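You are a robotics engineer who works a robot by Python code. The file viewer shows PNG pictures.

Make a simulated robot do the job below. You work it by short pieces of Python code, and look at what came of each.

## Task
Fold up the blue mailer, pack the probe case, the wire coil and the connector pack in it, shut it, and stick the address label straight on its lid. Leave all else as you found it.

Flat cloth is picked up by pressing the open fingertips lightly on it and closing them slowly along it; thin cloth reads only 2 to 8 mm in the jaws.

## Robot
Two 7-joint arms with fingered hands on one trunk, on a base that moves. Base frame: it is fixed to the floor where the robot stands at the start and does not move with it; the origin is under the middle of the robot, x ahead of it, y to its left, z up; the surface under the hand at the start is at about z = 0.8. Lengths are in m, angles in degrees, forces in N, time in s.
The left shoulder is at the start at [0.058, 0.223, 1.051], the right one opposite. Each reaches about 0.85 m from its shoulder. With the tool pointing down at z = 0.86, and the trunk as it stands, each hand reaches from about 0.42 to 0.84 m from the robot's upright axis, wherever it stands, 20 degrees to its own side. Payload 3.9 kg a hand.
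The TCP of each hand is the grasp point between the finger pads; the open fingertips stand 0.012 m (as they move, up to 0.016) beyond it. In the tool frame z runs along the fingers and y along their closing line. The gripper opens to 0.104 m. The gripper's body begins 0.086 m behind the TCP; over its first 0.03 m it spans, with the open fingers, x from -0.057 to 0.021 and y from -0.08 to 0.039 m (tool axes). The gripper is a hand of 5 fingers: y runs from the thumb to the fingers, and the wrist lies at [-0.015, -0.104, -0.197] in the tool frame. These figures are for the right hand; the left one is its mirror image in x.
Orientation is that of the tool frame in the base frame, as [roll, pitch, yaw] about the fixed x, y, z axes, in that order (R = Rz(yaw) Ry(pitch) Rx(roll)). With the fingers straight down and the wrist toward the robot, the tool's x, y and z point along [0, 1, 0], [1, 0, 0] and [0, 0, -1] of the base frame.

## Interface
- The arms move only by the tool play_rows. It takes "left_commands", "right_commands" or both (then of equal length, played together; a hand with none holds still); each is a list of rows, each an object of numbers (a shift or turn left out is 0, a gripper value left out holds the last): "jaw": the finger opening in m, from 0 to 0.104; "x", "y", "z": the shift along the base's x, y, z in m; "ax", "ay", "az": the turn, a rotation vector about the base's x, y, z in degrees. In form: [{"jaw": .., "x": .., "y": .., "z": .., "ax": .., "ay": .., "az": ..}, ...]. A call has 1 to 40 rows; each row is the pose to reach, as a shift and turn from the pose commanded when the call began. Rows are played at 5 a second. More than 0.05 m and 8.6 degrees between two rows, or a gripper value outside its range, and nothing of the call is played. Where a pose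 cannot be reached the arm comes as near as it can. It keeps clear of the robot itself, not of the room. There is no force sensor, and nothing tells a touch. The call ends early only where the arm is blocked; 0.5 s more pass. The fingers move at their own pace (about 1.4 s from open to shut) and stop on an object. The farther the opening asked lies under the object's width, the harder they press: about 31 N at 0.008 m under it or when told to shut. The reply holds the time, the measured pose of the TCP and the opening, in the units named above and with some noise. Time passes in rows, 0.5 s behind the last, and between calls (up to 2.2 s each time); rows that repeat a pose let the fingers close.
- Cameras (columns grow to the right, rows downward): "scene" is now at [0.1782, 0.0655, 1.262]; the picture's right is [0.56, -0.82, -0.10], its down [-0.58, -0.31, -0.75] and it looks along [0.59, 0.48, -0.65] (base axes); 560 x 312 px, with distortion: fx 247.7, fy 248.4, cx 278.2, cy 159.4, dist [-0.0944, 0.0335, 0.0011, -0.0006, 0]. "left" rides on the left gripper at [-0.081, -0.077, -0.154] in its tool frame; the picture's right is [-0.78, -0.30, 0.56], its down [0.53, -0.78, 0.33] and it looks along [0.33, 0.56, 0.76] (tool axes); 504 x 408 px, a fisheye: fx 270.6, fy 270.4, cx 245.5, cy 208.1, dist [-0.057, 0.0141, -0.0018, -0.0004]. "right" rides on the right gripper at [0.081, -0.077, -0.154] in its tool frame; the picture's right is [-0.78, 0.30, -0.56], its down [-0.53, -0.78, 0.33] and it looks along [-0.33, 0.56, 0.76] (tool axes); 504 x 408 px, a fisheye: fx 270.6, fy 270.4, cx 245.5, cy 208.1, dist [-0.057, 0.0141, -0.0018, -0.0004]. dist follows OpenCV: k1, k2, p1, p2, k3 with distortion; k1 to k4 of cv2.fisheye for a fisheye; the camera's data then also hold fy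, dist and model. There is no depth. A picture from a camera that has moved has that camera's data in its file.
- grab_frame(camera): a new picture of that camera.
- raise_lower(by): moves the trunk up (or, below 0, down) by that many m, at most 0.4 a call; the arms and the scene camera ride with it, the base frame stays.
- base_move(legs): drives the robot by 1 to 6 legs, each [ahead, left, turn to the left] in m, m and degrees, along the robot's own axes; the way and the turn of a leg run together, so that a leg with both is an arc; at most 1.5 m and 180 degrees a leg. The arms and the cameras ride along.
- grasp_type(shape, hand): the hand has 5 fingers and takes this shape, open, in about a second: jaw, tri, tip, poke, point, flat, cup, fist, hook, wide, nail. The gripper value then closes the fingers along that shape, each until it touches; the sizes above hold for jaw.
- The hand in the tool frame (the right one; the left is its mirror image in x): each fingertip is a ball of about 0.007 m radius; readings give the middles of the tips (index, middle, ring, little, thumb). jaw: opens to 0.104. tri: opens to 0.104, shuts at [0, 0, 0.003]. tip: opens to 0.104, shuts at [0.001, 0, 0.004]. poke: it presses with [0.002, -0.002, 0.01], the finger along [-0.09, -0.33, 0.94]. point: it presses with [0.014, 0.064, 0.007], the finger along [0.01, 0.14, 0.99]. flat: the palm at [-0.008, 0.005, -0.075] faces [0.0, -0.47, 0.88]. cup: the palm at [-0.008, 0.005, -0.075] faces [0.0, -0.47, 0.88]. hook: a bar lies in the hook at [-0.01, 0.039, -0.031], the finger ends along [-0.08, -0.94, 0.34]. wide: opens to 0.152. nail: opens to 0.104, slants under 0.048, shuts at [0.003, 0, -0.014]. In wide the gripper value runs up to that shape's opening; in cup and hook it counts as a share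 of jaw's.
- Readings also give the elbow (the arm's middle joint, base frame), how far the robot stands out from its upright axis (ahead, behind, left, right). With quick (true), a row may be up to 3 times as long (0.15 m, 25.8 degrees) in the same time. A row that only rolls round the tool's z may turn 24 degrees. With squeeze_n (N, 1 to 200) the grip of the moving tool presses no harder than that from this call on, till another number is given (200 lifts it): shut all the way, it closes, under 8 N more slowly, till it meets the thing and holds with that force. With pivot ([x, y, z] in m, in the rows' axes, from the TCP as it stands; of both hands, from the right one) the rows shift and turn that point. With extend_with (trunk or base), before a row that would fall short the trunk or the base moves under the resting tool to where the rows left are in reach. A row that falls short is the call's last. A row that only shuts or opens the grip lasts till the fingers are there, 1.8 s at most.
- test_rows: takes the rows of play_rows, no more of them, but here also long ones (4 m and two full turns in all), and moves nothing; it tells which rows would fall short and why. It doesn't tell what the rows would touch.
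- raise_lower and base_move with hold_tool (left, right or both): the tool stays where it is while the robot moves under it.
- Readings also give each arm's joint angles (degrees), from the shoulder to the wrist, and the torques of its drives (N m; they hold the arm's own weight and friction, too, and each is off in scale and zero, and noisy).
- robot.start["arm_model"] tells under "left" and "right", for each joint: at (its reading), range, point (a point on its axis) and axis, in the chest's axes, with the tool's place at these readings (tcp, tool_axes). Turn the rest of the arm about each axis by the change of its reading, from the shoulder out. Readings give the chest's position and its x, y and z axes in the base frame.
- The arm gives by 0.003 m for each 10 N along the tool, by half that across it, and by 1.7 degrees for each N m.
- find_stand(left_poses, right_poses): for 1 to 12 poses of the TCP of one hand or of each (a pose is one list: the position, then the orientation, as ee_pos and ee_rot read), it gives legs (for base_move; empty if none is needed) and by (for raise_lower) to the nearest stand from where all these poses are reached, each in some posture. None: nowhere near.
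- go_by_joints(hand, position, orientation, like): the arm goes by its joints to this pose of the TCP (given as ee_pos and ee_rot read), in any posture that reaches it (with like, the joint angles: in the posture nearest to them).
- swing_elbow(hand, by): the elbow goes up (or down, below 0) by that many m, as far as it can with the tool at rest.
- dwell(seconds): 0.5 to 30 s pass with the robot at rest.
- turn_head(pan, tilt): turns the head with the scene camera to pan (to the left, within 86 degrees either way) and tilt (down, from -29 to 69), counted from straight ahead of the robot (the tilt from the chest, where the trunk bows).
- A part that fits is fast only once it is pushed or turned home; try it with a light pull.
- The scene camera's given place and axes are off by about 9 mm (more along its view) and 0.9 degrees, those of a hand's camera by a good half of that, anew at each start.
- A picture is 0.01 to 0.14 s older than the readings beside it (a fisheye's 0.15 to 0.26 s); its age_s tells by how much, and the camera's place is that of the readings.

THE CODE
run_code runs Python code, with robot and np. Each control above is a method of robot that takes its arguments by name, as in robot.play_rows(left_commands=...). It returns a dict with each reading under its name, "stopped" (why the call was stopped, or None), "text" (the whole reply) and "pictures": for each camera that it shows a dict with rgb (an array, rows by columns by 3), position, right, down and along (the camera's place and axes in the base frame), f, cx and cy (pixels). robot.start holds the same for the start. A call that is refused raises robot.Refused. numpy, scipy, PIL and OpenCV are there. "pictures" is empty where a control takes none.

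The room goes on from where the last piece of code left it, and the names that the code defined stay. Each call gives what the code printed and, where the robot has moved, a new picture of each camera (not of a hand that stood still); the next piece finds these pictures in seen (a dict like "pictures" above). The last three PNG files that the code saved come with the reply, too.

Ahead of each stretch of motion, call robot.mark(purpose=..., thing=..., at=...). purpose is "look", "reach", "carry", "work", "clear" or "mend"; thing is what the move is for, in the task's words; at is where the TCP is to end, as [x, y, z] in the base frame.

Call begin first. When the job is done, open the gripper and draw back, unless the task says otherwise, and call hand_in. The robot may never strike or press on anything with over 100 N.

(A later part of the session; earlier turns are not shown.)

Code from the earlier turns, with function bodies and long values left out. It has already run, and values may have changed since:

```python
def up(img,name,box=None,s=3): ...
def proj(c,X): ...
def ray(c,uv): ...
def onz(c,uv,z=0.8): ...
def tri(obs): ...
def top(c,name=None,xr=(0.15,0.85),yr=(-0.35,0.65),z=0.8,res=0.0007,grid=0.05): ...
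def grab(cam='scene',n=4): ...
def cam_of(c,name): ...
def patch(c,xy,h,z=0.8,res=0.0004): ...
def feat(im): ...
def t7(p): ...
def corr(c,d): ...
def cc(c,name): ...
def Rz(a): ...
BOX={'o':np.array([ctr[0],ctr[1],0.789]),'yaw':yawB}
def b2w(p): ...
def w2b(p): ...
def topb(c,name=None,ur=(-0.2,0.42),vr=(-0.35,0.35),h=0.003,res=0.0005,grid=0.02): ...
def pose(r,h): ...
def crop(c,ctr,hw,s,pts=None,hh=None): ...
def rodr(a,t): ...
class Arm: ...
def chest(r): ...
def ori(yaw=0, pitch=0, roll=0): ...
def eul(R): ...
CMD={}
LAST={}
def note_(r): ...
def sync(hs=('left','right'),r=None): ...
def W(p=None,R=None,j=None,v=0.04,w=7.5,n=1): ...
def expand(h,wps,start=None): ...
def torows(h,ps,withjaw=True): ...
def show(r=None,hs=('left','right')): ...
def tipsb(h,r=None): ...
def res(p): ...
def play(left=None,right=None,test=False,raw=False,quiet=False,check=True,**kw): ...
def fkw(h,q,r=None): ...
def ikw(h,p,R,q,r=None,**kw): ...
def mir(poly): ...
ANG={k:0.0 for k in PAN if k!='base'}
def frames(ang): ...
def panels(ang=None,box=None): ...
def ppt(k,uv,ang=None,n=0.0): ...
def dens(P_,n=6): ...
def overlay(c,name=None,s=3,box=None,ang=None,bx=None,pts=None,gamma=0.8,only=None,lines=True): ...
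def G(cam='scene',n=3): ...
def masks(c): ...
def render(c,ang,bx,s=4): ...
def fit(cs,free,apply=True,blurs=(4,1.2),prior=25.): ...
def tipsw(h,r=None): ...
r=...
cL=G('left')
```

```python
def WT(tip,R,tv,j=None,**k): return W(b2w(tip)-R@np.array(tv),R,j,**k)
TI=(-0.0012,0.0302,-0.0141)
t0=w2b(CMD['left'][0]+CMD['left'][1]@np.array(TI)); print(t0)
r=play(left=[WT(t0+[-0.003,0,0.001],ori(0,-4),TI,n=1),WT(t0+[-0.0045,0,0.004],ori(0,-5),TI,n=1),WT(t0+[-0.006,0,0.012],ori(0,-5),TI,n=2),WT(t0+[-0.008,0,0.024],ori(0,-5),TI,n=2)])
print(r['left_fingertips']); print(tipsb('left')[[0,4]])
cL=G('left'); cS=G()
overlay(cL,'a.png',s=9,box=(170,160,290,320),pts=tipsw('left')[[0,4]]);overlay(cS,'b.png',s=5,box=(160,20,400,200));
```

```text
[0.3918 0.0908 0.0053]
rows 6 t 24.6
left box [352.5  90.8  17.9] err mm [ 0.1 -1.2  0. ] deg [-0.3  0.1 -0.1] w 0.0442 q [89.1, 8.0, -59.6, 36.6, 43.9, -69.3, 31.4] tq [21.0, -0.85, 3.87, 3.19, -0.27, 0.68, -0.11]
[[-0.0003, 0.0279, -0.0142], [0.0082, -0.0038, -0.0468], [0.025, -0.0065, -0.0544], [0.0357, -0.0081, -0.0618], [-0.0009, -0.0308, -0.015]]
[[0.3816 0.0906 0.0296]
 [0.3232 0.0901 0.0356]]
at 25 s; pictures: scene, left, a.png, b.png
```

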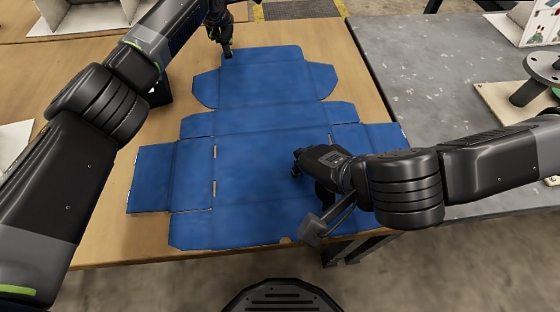

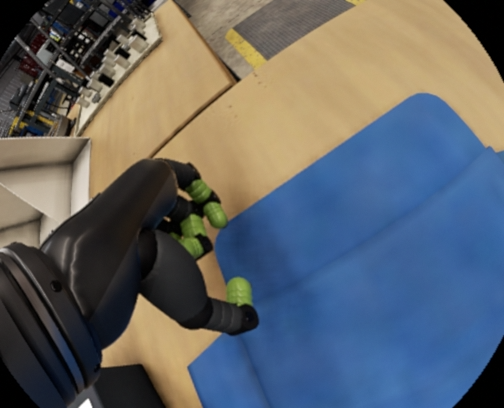

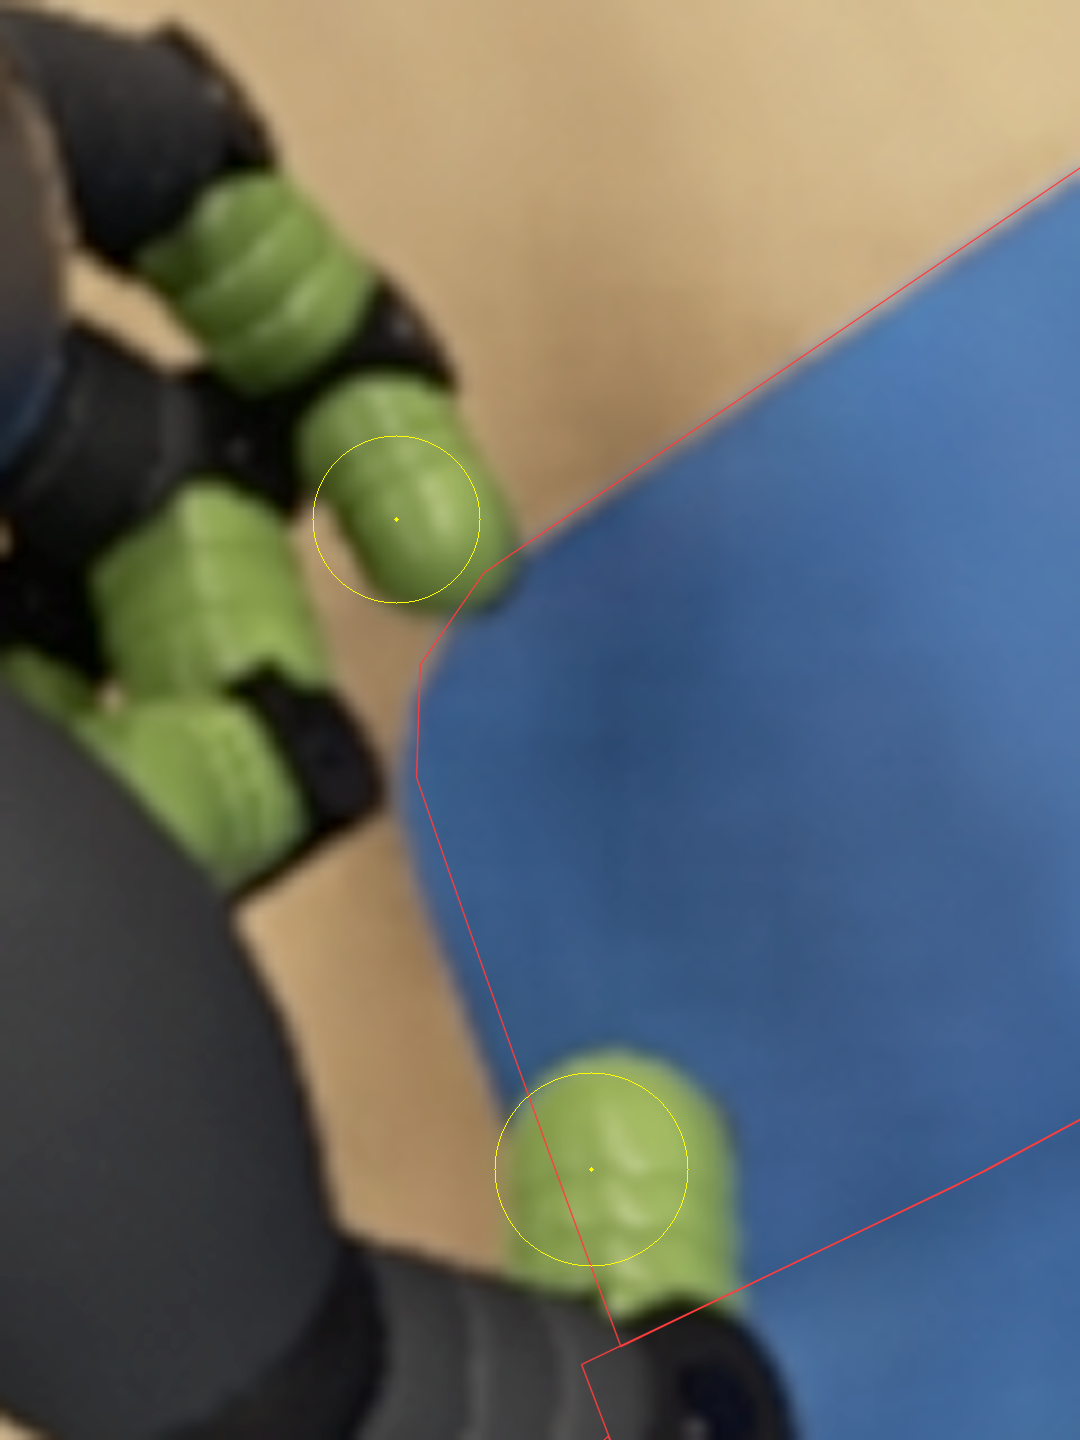

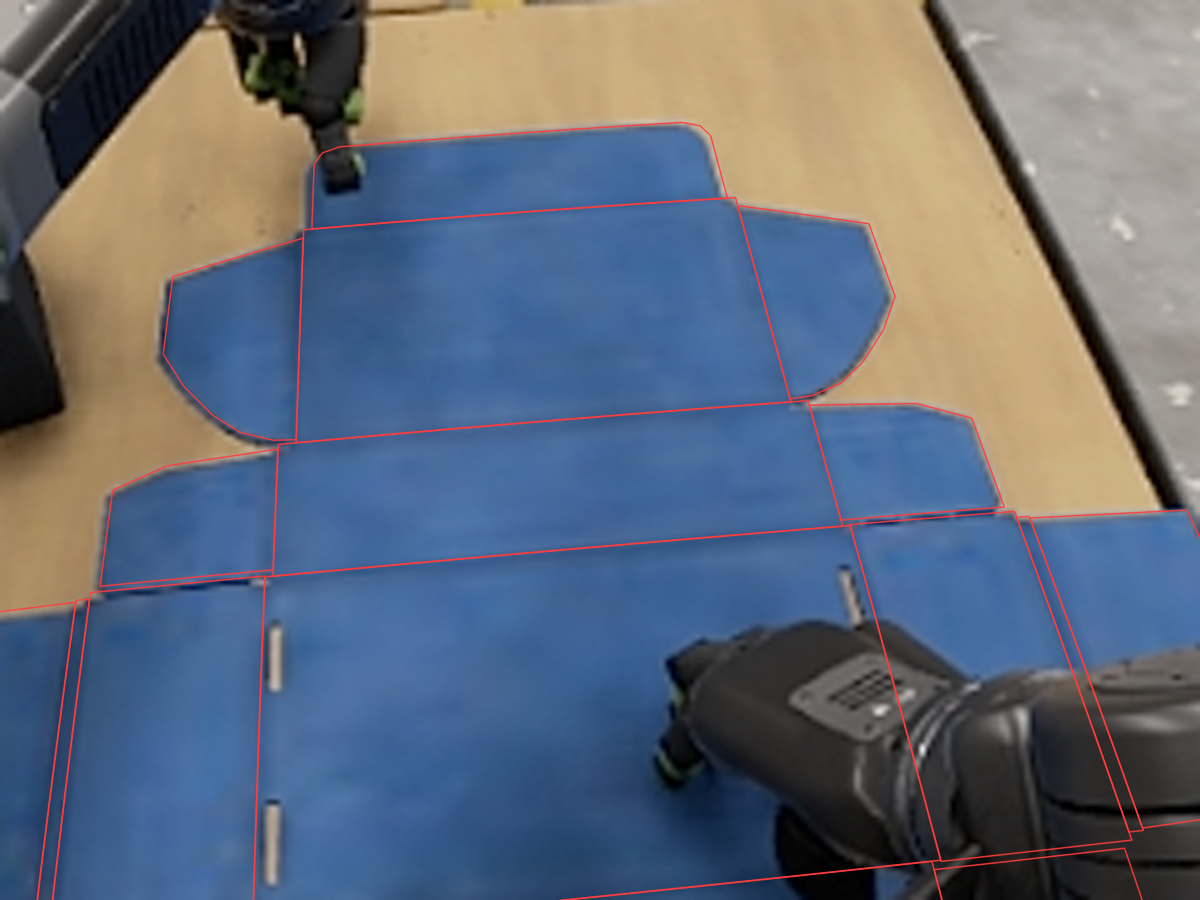

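```python
fit([cS,cL],['x','y','yaw'])
pr=CMD['right'][0].copy()
robot.mark(purpose="work",thing="blue mailer",at=list(map(float,b2w((0.325,0.08,-0.004)))))
r=play(left=[WT((0.403,0.085,0.022),ori(0,-1),TI,v=0.015),WT((0.403,0.085,0.0075),ori(0,-1),TI,v=0.008),WT((0.392,0.083,0.0075),ori(0,-4),TI,v=0.006),WT((0.357,0.078,0.0075),ori(0,-6),TI,v=0.007)],
       right=[W(pr+[0,0,0.016],n=2),W(pr+[0.004,0.03,0.016],n=4)])
print(r['left_fingertips']); print(tipsb('left')[[0,4]])
cL=G('left'); cS=G()
BOX['o']+=Rz(BOX['yaw'])@np.array([-0.033,0,0])
fit([cS,cL],['x','y','yaw'])
overlay(cL,'a.png',s=9,box=(170,160,290,320),pts=tipsw('left')[[0,4]]);overlay(cS,'b.png',s=4,box=(100,20,450,290));
```

```text
fit {} [0.4267 0.0173 0.8   ] 6.42 cost 1418.3
rows 12 t 28.2
left box [326.1  78.3  -4. ] err mm [ 0.6 -0.9 -0.6] deg [-0.5 -0.2 -0.1] w 0.0451 q [84.0, 12.0, -59.7, 49.8, 41.0, -73.7, 38.8] tq [18.15, -0.59, 3.76, 3.15, -0.13, 0.21, -0.02]
right box [-71.5 -30.6  24.9] err mm [-1.7 -1.1 -0.6] deg [-0.  -0.2  0.1] w 0.0923 q [94.3, 32.8, -92.0, 142.5, -134.2, 83.5, -99.8] tq [12.42, 0.8, 4.41, 1.61, -0.6, 0.06, 0.11]
[[-0.0019, 0.0294, -0.0134], [0.0082, -0.0038, -0.0468], [0.025, -0.0065, -0.0544], [0.0357, -0.0081, -0.0618], [-0.0009, -0.0312, -0.0153]]
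[[0.3567 0.0765 0.0064]
 [0.2966 0.0777 0.0144]]
fit {} [0.3878 0.0069 0.8   ] 6.83 cost 1346.4
at 28 s; pictures: scene, right, left, a.png, b.png
```

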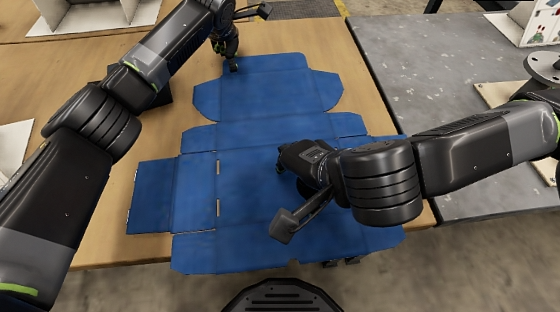

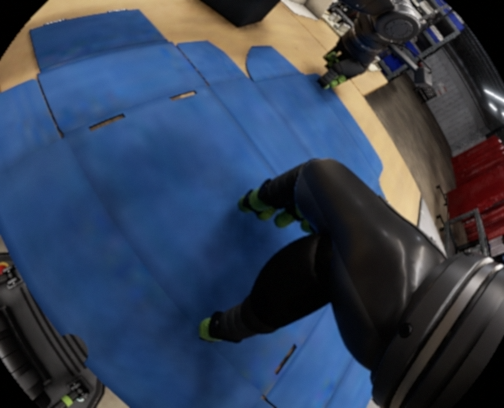

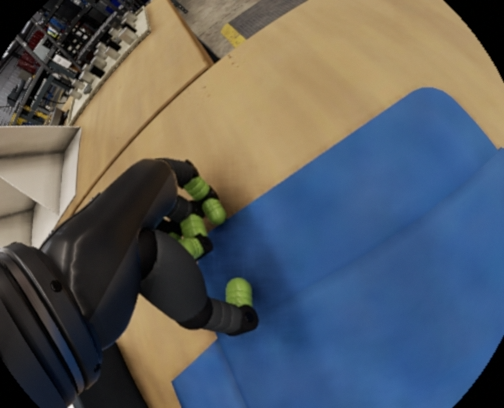

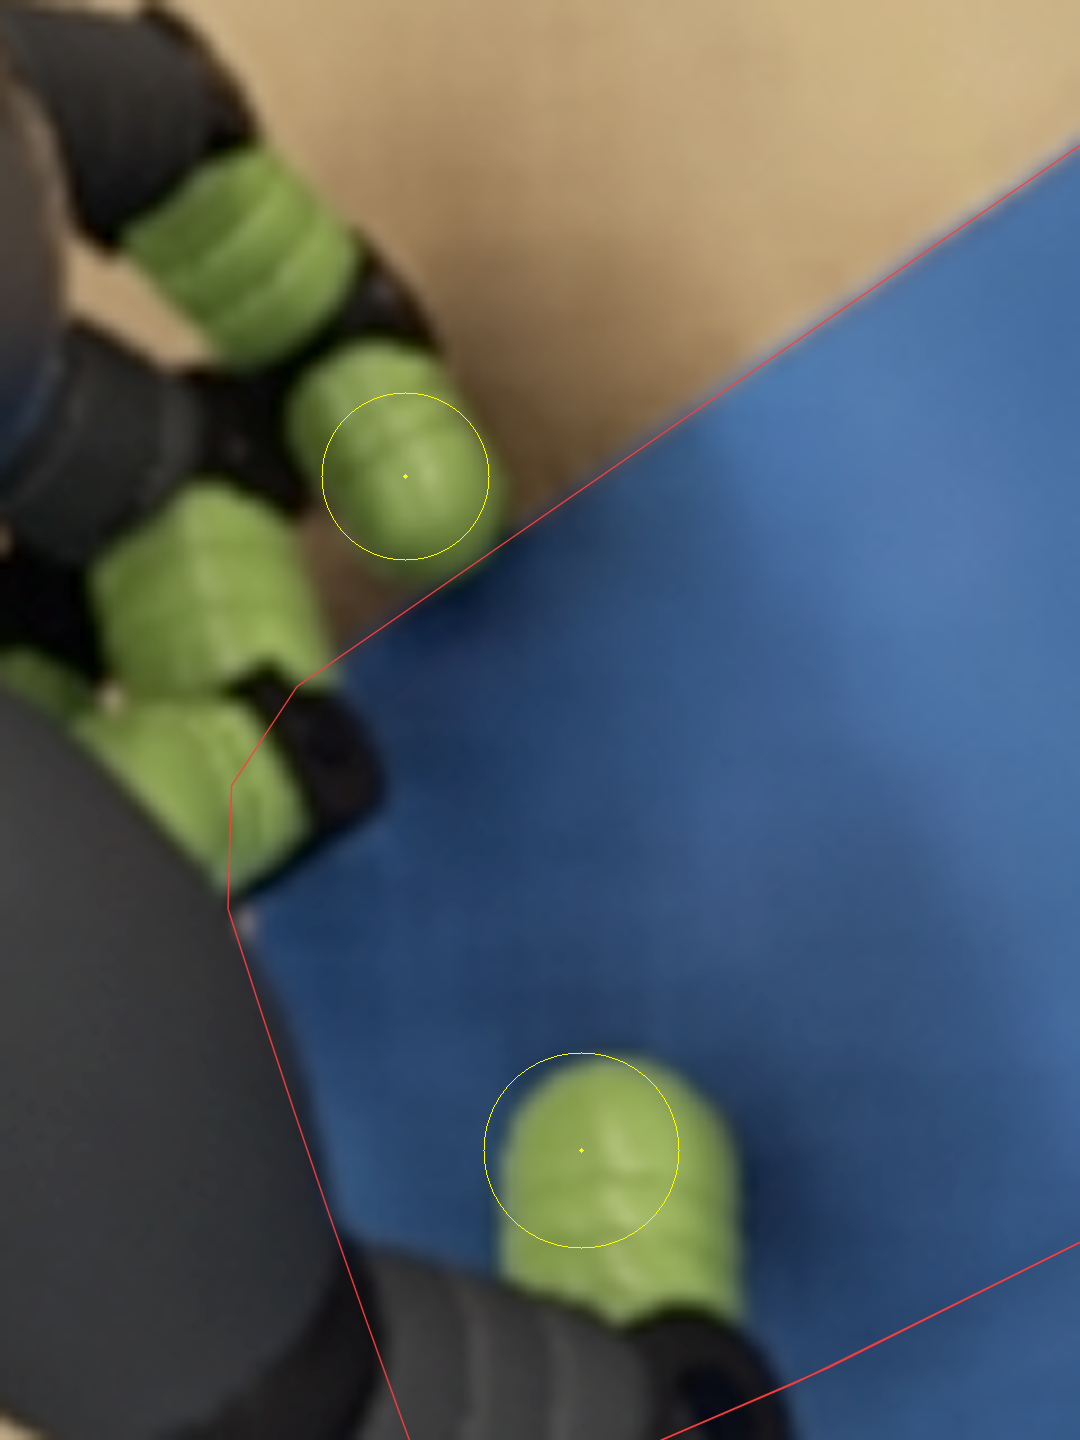

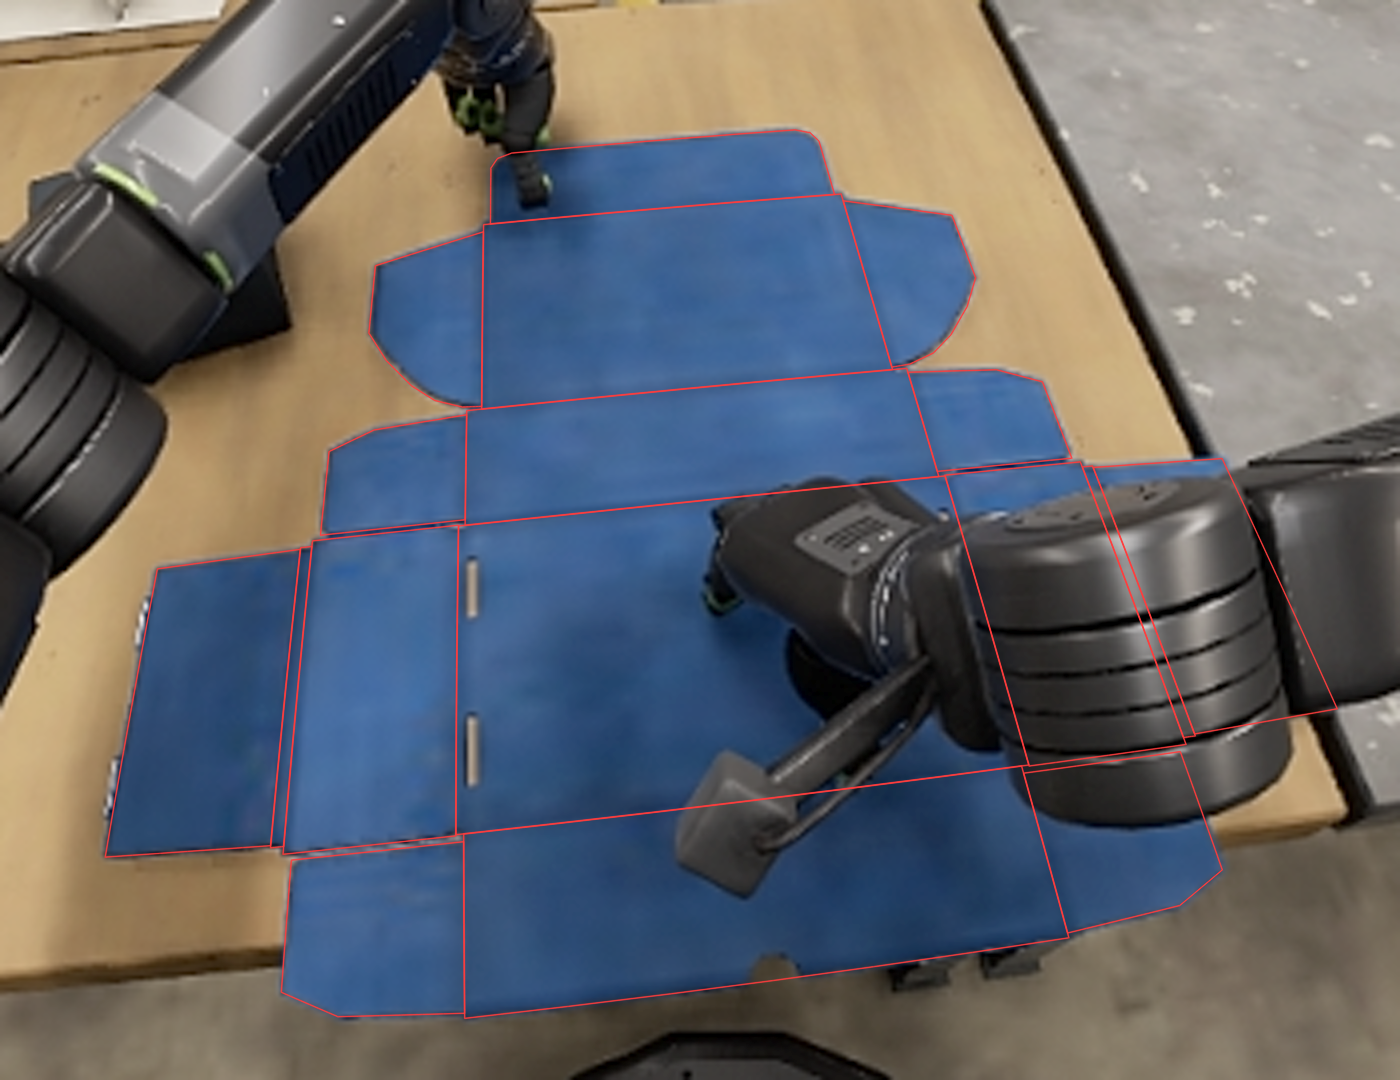

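```python
print(tipsb('left')[[0,4]],tipsb('right'))
pr=CMD['right'][0].copy(); pr[2]=0.8065
robot.mark(purpose="work",thing="blue mailer lid",at=list(map(float,b2w((0.352,0.08,-0.005)))))
r=play(right=[W(pr,v=0.007)])
t0=w2b(CMD['left'][0]+CMD['left'][1]@np.array(TI)); print(t0)
r=play(left=[WT(t0+[0,0,-0.002],ori(0,-8),TI,n=1),WT(t0+[-0.006,0,-0.002],ori(0,-8),TI,n=3)])
print(r['left_fingertips']); print(tipsb('left')[[0,4]])
cL=G('left'); cS=G(); cR=G('right')
fit([cS],['x','y','yaw'],apply=False)
overlay(cL,'a.png',s=12,box=(180,175,270,260),lines=False);overlay(cR,'b.png',s=12,box=(285,40,385,130),lines=False);
```

```text
[[0.3971 0.0796 0.0064]
 [0.337  0.0812 0.0144]] [[ 0.0101  0.0018  0.0195]
 [ 0.0195 -0.0126  0.0216]
 [ 0.0281 -0.0274  0.0251]
 [ 0.0326 -0.042   0.0414]
 [-0.0793 -0.0459  0.0218]]
rows 3 t 29.3
right box [-29.1 -22.1  12.9] err mm [1.  1.2 6.4] deg [ 0.2 -1.   0. ] w 0.0904 q [92.3, 32.9, -93.8, 142.1, -138.2, 82.8, -99.7] tq [7.14, 1.15, -0.52, 0.15, 0.74, 0.46, 0.04]
[0.3975 0.0811 0.0075]
rows 4 t 30.7
left box [361.5  80.2  -2. ] err mm [ 1.9 -2.1  2.3] deg [-0.1 -0.4  0.4] w 0.0469 q [84.6, 11.0, -59.3, 47.8, 41.8, -75.2, 38.3] tq [16.64, -0.62, 2.89, 2.26, 0.25, -0.86, -0.26]
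[[-0.0006, 0.0335, -0.0138], [0.0082, -0.0038, -0.0468], [0.025, -0.0065, -0.0544], [0.0357, -0.0081, -0.0618], [-0.0009, -0.0312, -0.0153]]
[[0.3966 0.0798 0.0072]
 [0.3326 0.0791 0.0173]]
fit {} [0.3872 0.0069 0.8   ] 6.77 cost 367.3
at 31 s; pictures: scene, right, left, a.png, b.png
```

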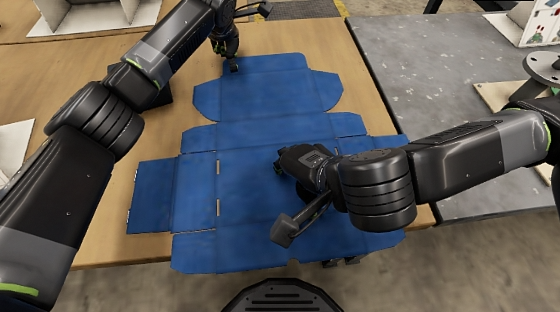

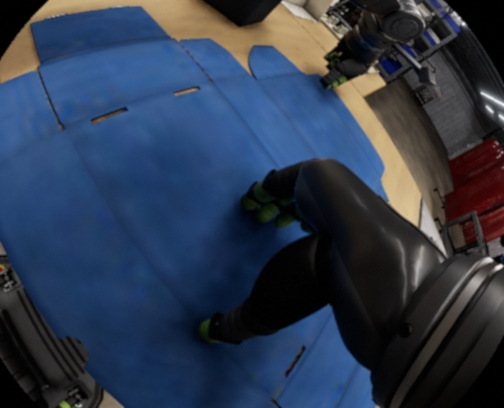

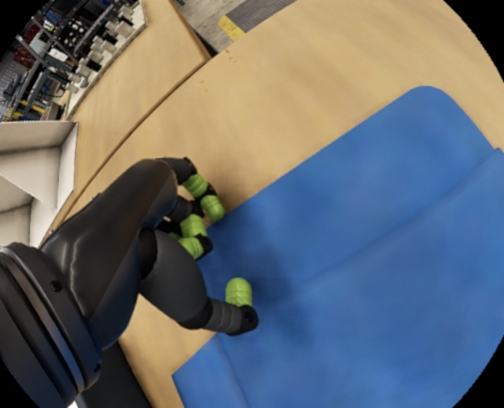

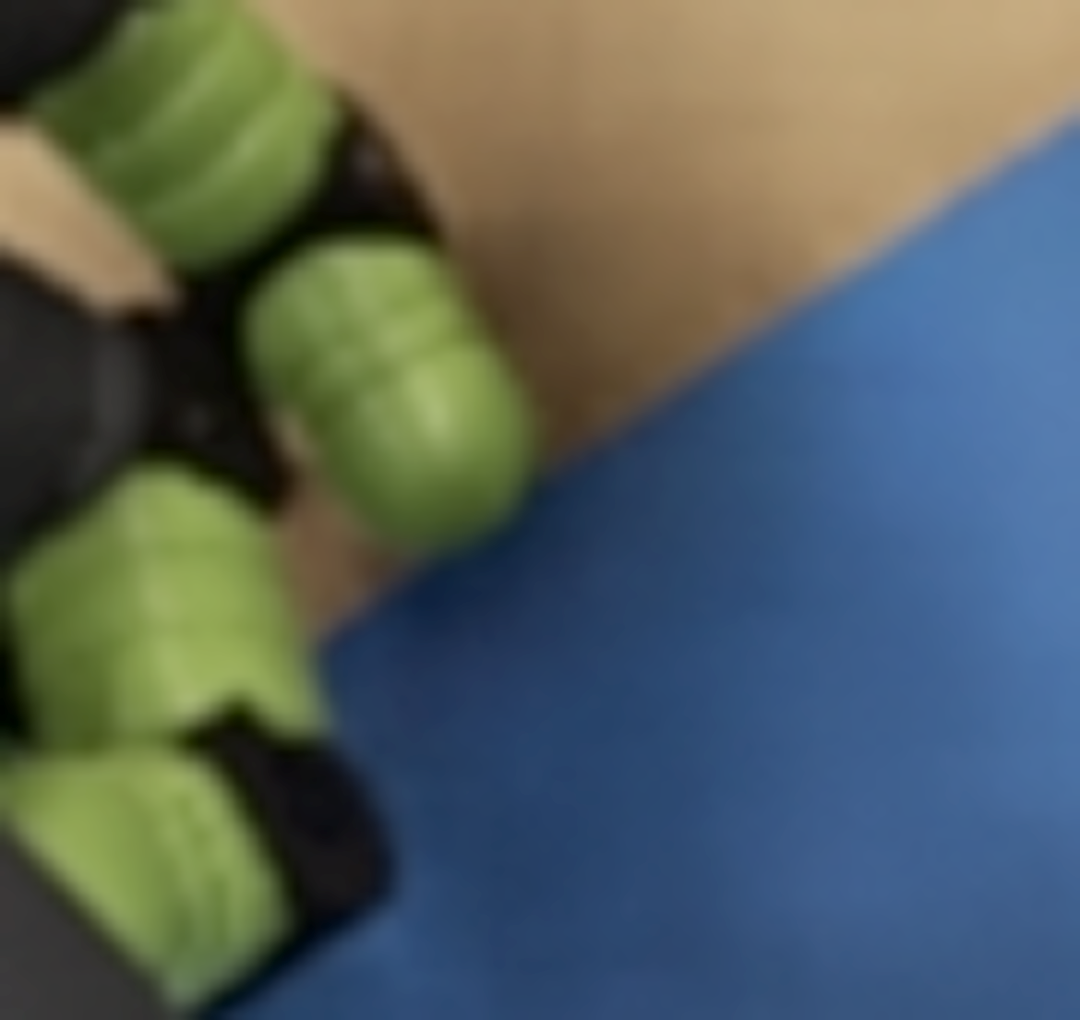

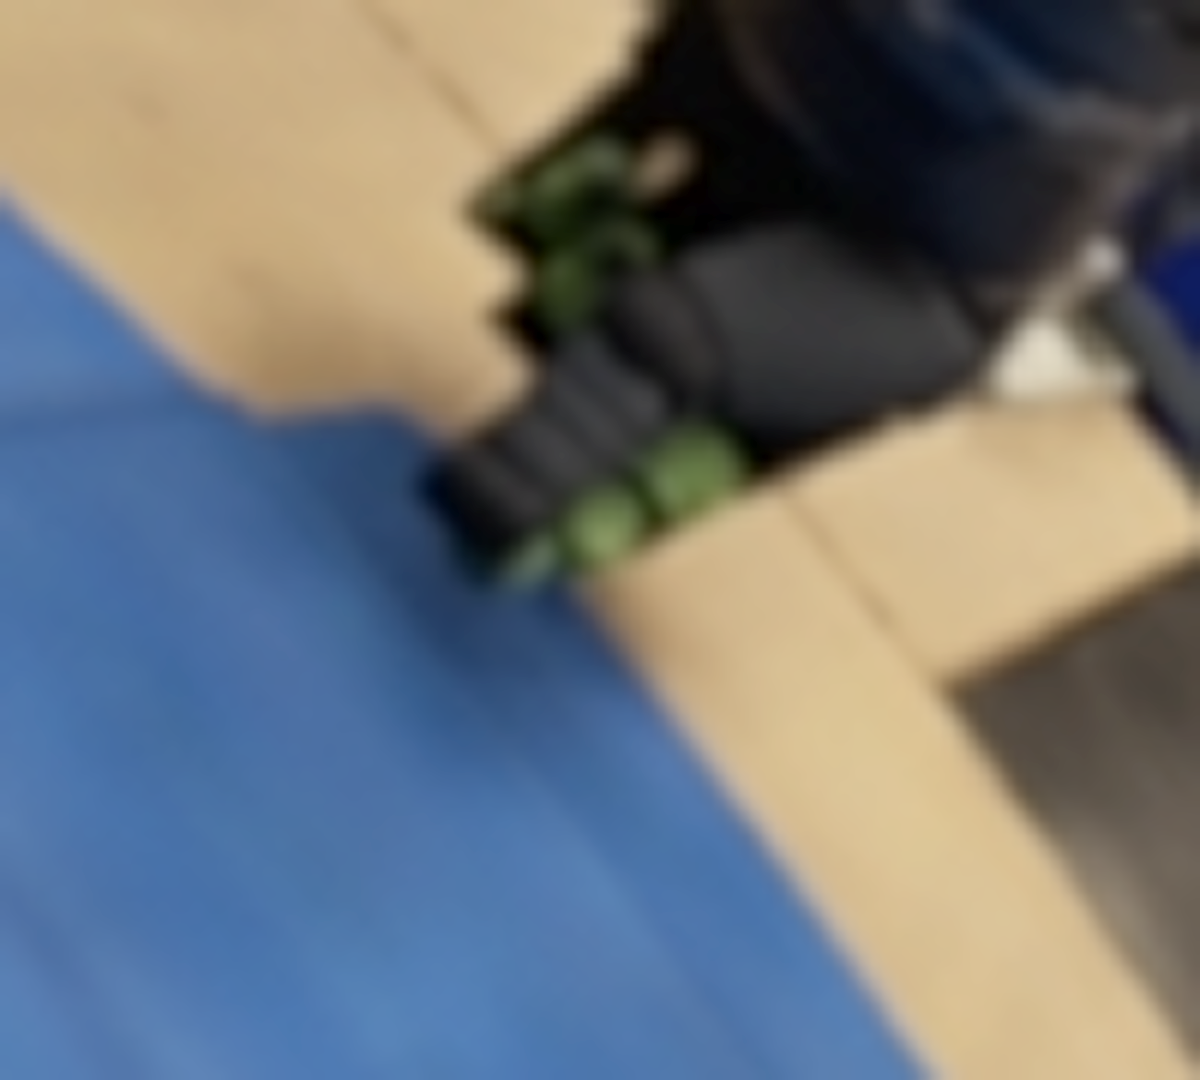

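```python
t0=w2b(CMD['left'][0]+CMD['left'][1]@np.array(TI)); print(t0)
r=play(left=[WT(t0+[-0.001,0,0.003],ori(0,-8),TI,n=1),WT(t0+[-0.002,0,0.014],ori(0,-8),TI,n=3)])
print(r['left_fingertips']); print(tipsb('left')[[0,4]])
cL=G('left'); cS=G(); cR=G('right')
overlay(cL,'a.png',s=12,box=(180,175,270,260),lines=False);overlay(cS,'b.png',s=5,box=(160,20,400,200));
```

```text
[0.3915 0.0811 0.0055]
rows 4 t 32.0
left box [361.3  83.6  10. ] err mm [3.7 1.3 0.3] deg [-0.1 -0.1  0.4] w 0.0472 q [86.5, 12.1, -61.6, 49.2, 44.4, -76.4, 39.3] tq [18.37, -3.38, 3.92, 4.17, 1.02, -0.98, -0.25]
[[-0.0011, 0.0311, -0.0137], [0.0082, -0.0038, -0.0468], [0.025, -0.0065, -0.0544], [0.0357, -0.0081, -0.0618], [-0.0009, -0.0312, -0.0153]]
[[0.394  0.0828 0.0193]
 [0.3325 0.0826 0.0294]]
at 32 s; pictures: scene, left, a.png, b.png
```

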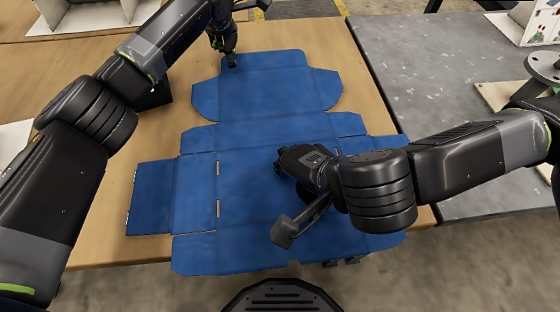

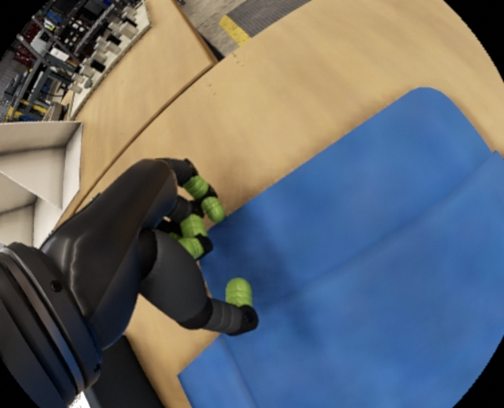

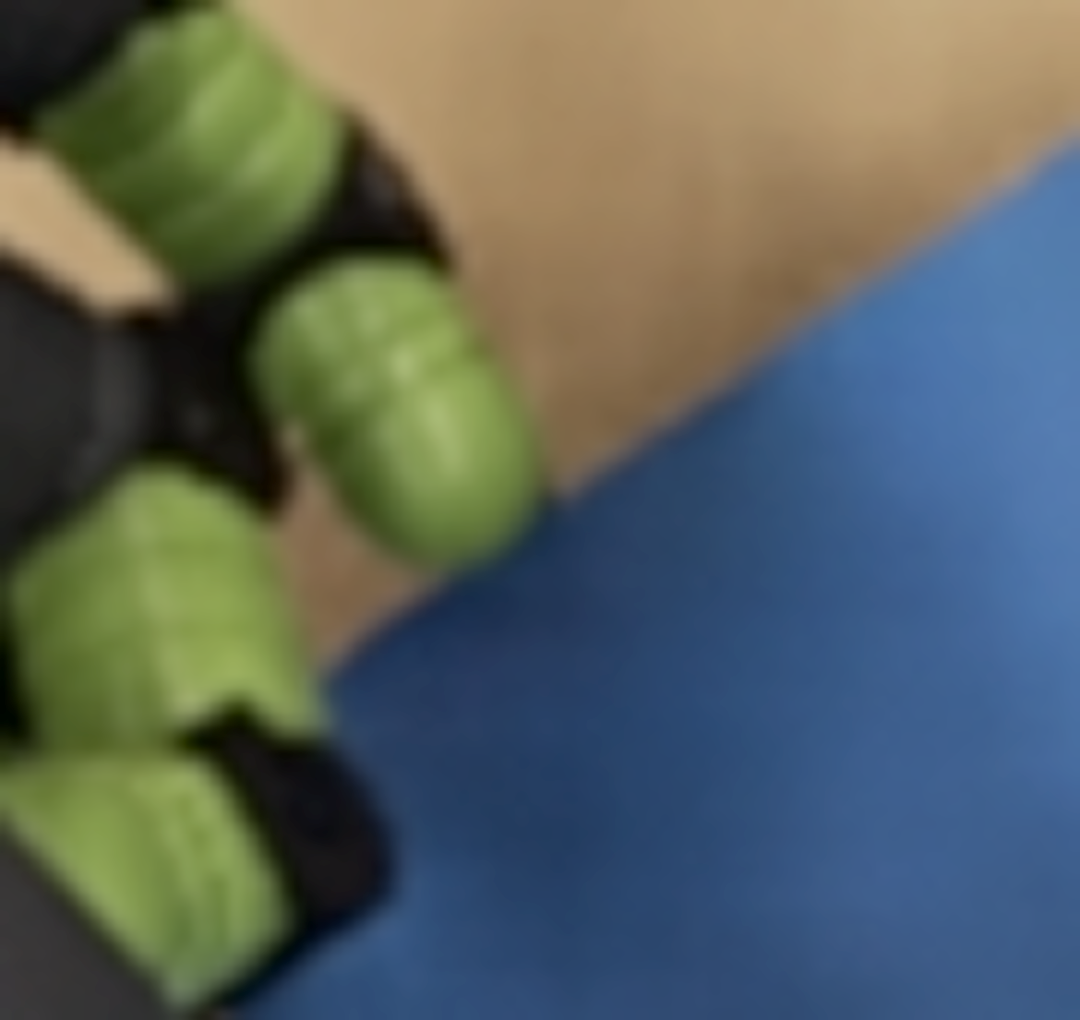

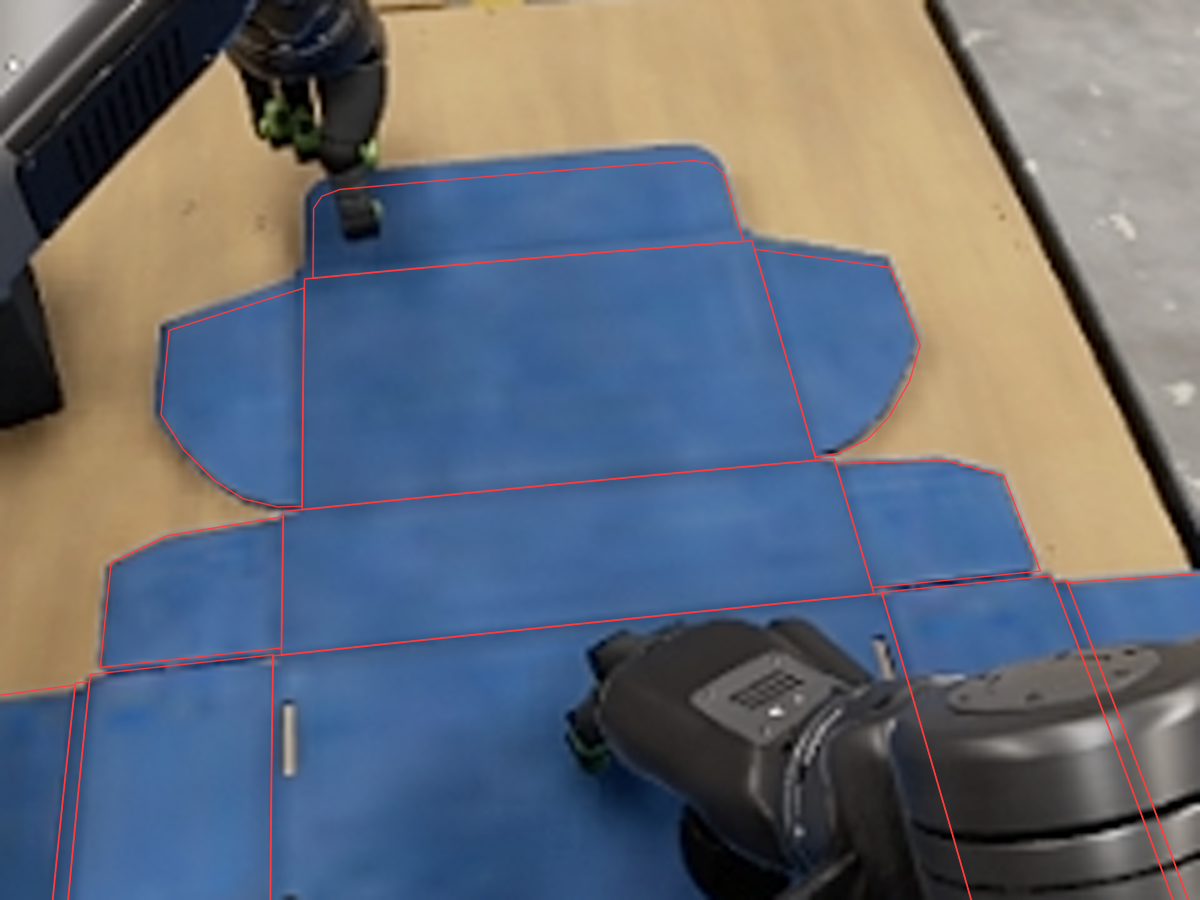

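```python
NAIL=np.array(TI)+ori(0,-8).T@Rz(BOX['yaw'])@np.array([-0.005,0,-0.006]); print(NAIL)
def arcB(th,r,v=0.081): return np.array([0.0825+r*np.cos(np.radians(th)),v,0.001+r*np.sin(np.radians(th))])
n0=w2b(CMD['left'][0]+CMD['left'][1]@NAIL); print(n0,np.hypot(n0[0]-0.0825,n0[2]-0.001))
robot.mark(purpose="work",thing="blue mailer back wall",at=list(map(float,b2w(arcB(20,0.30)))))
r=play(left=[WT(arcB(th,rr),ori(0,-8),NAIL) for th,rr in [(5,0.3025),(8,0.3025),(11,0.302),(14,0.302),(17,0.3015),(20,0.3015)]])
print(r['left_fingertips']); print(tipsb('left')[[0,4]])
cL=G('left'); cS=G(); cR=G('right')
ANG['B']=15; ANG['lid']=5
fit([cS,cR],['B','lid','T'])
overlay(cL,'a.png',s=12,box=(180,175,270,260),lines=False);overlay(cS,'b.png',s=5,box=(140,0,420,200));overlay(cR,'c.png',s=4,box=(100,0,440,250));
```

```text
[-0.0012  0.0261 -0.0075]
[0.3845 0.0811 0.0135] 0.3022182168314527
rows 6 t 33.8
left box [338.   82.3 101.3] err mm [-0.9  0.1  0.9] deg [ 0.  -0.   0.3] w 0.0457 q [92.5, 14.0, -58.2, 57.2, 46.3, -88.3, 40.6] tq [20.56, -0.34, 4.92, 2.62, -0.28, 0.54, -0.09]
[[-0.0006, 0.0305, -0.0138], [0.0082, -0.0038, -0.0468], [0.025, -0.0065, -0.0544], [0.0357, -0.0081, -0.0618], [-0.0009, -0.0312, -0.0153]]
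[[0.3701 0.0818 0.1107]
 [0.3092 0.0812 0.1208]]
fit {'B': np.float64(-1.7), 'lid': np.float64(2.6), 'T': np.float64(-0.3)} [0.3878 0.0069 0.8   ] 6.83 cost 888.2
at 34 s; pictures: scene, left, a.png, b.png, c.png
```

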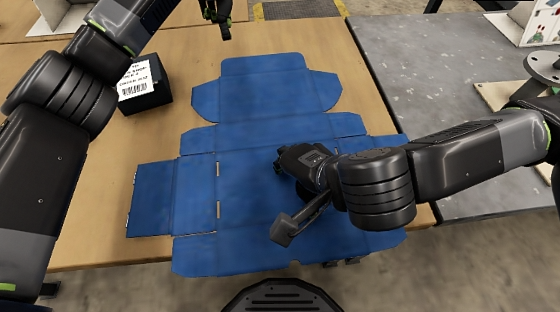

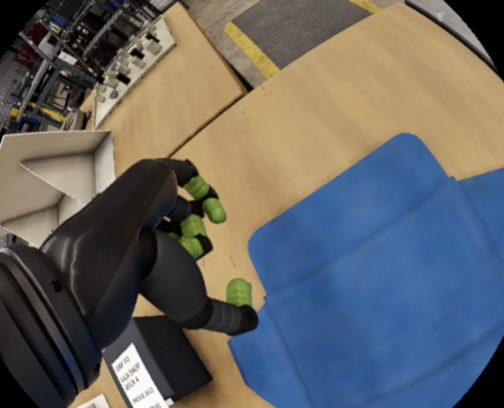

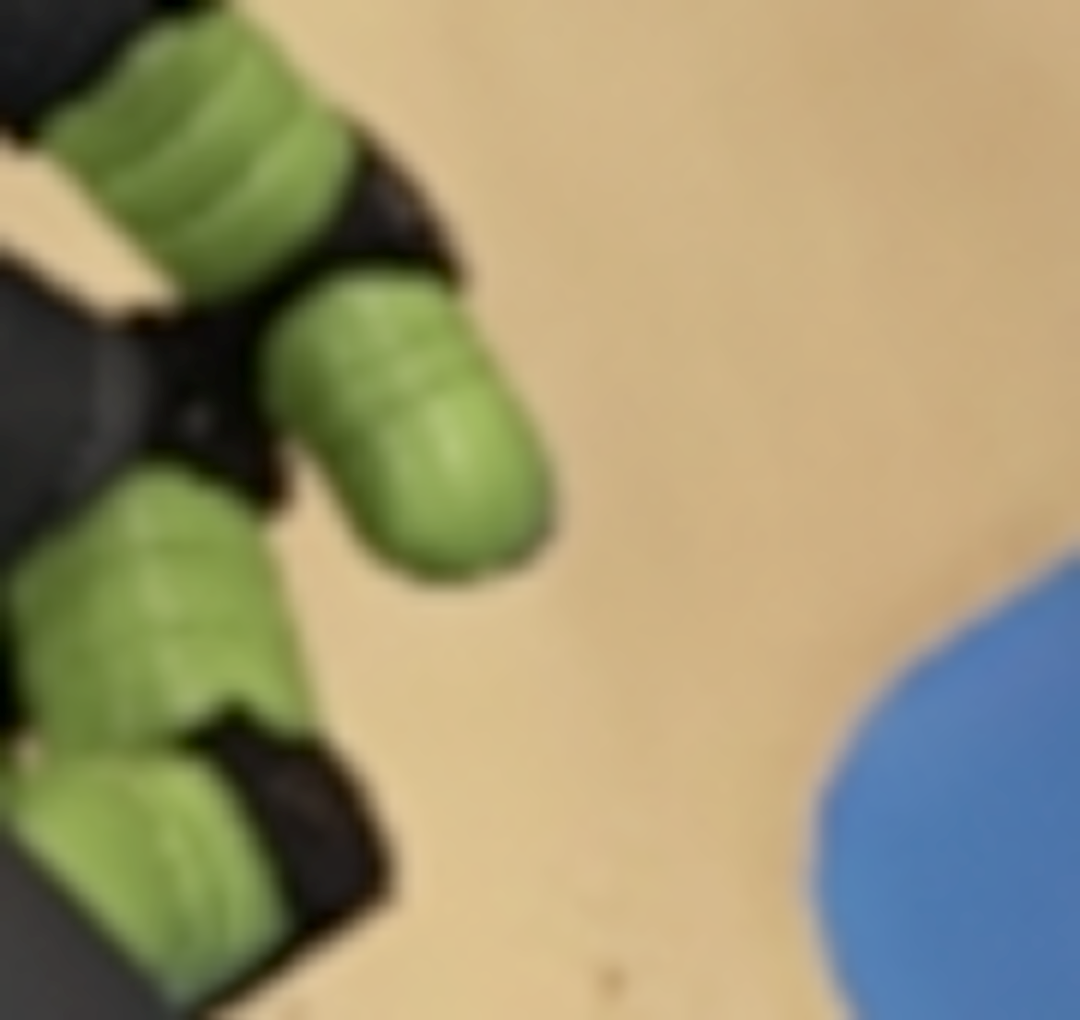

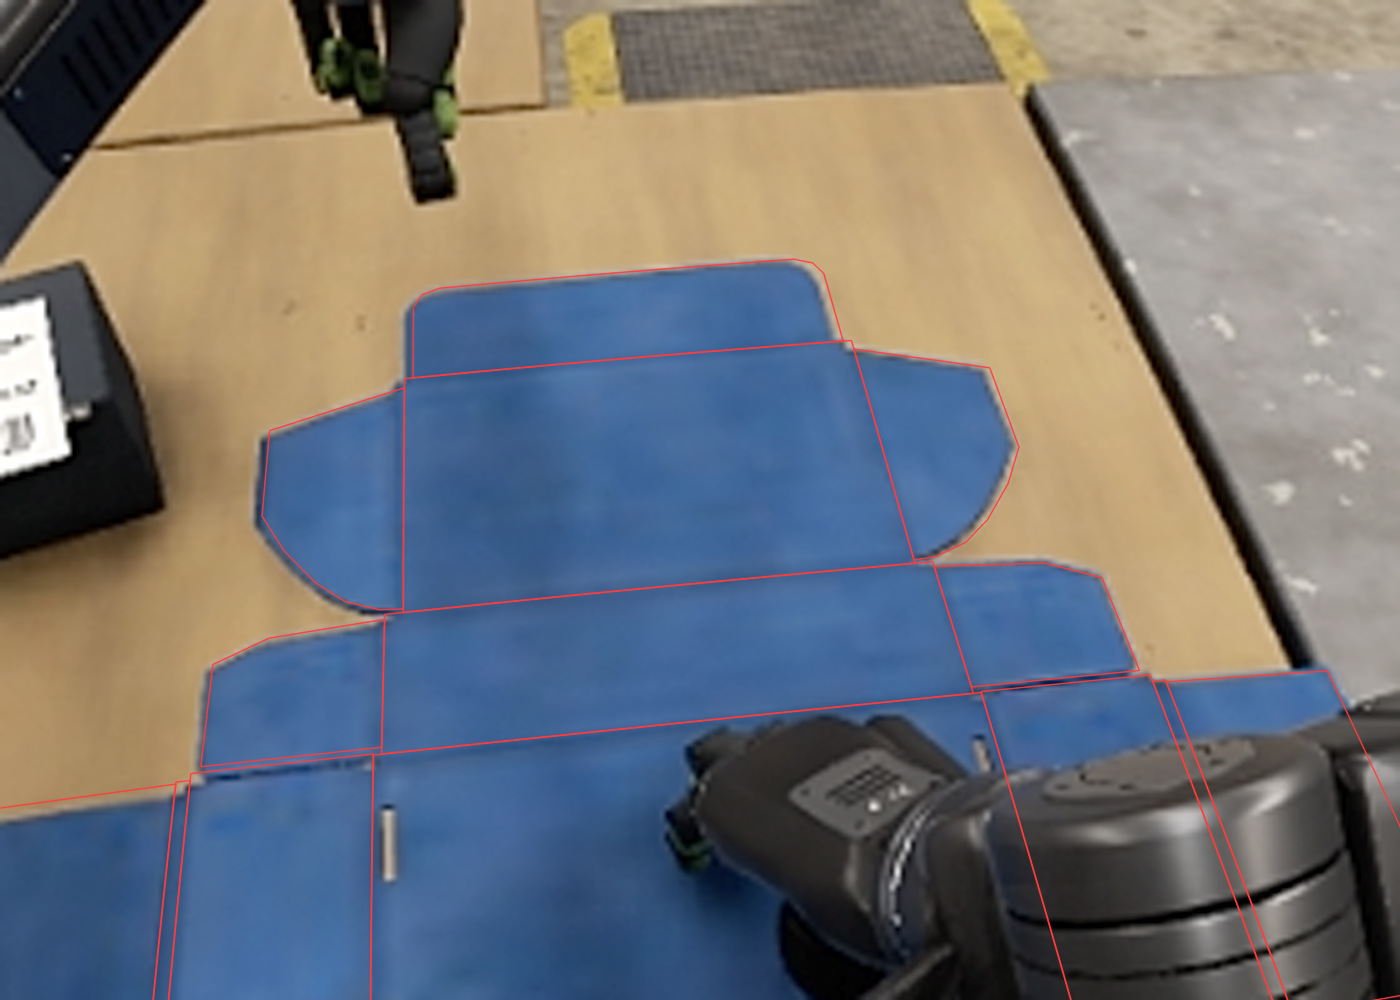

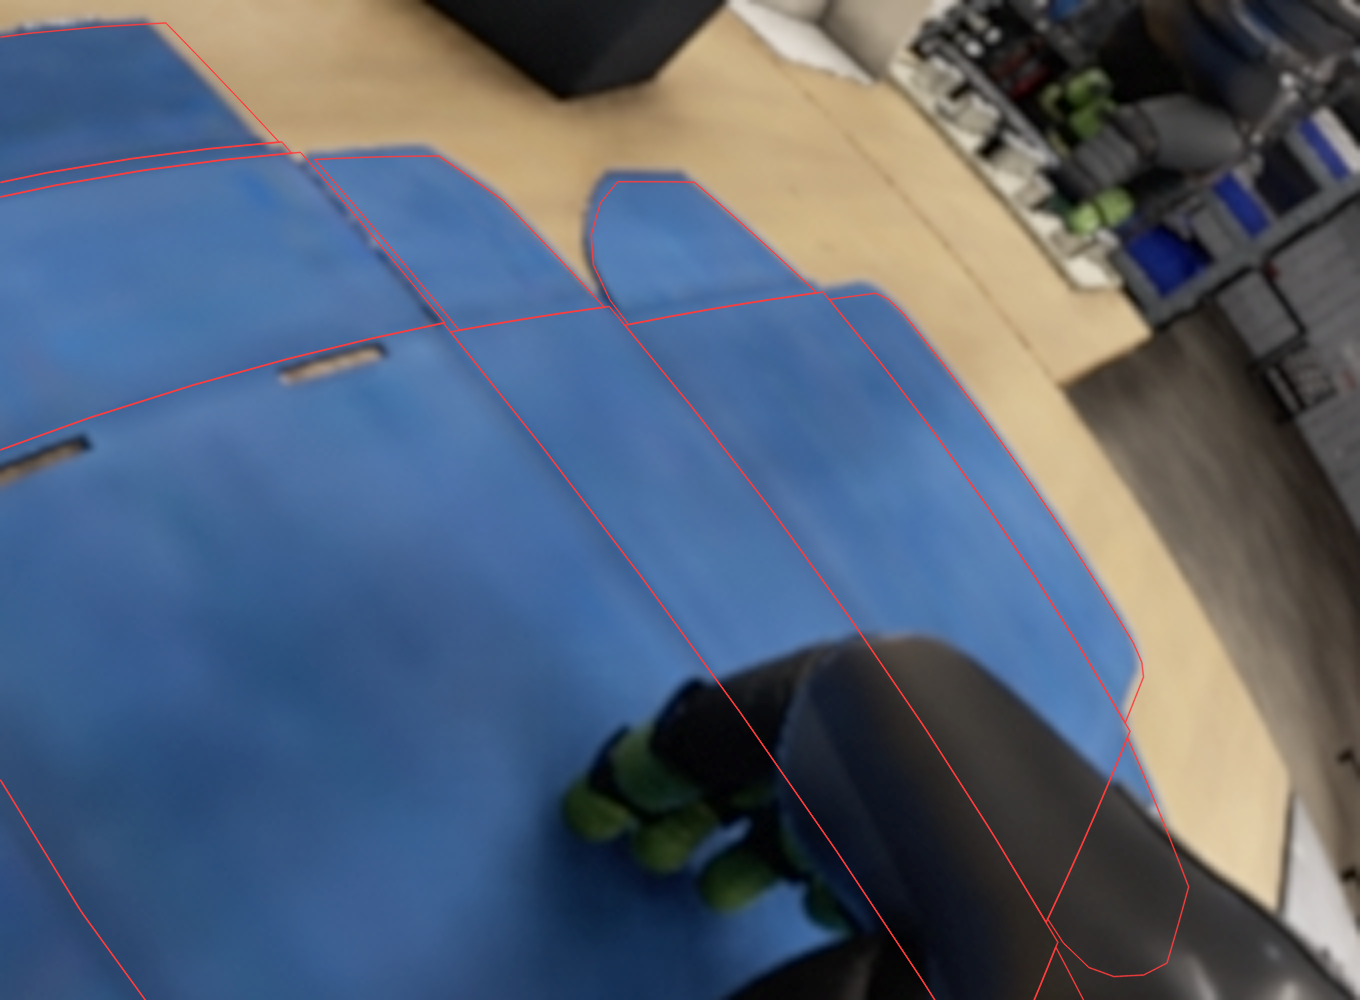

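```python
for k in ANG: ANG[k]=0.0
fit([cS,cL,cR],['x','y','yaw'])
def arcT(ph,r,v): return np.array([0.317+r*np.cos(np.radians(ph)),v,0.001+r*np.sin(np.radians(ph))])
V=0.065
wp=[WT((0.399,V,0.02),ori(0,-6),NAIL,v=0.03),WT((0.397,V,-0.0005),ori(0,-6),NAIL,v=0.008),WT((0.3835,V,-0.0005),ori(0,-8),NAIL,v=0.005)]
wp+=[WT(arcT(ph,rr,V),ori(0,-8),NAIL) for ph,rr in [(3,0.066),(8,0.0655),(15,0.065),(23,0.065),(32,0.065),(41,0.065),(50,0.065),(60,0.065)]]
play(left=wp,test=True)
```

```text
fit {} [0.3856 0.0068 0.8   ] 7.78 cost 1021.3
18 rows: every row is in reach
left fingertips at the last pose, as now bent (base frame): [[0.728, 0.119, 0.864], [0.697, 0.125, 0.901], [0.693, 0.141, 0.909], [0.691, 0.152, 0.916], [0.668, 0.111, 0.873]]
at 34 s; pictures: scene
```

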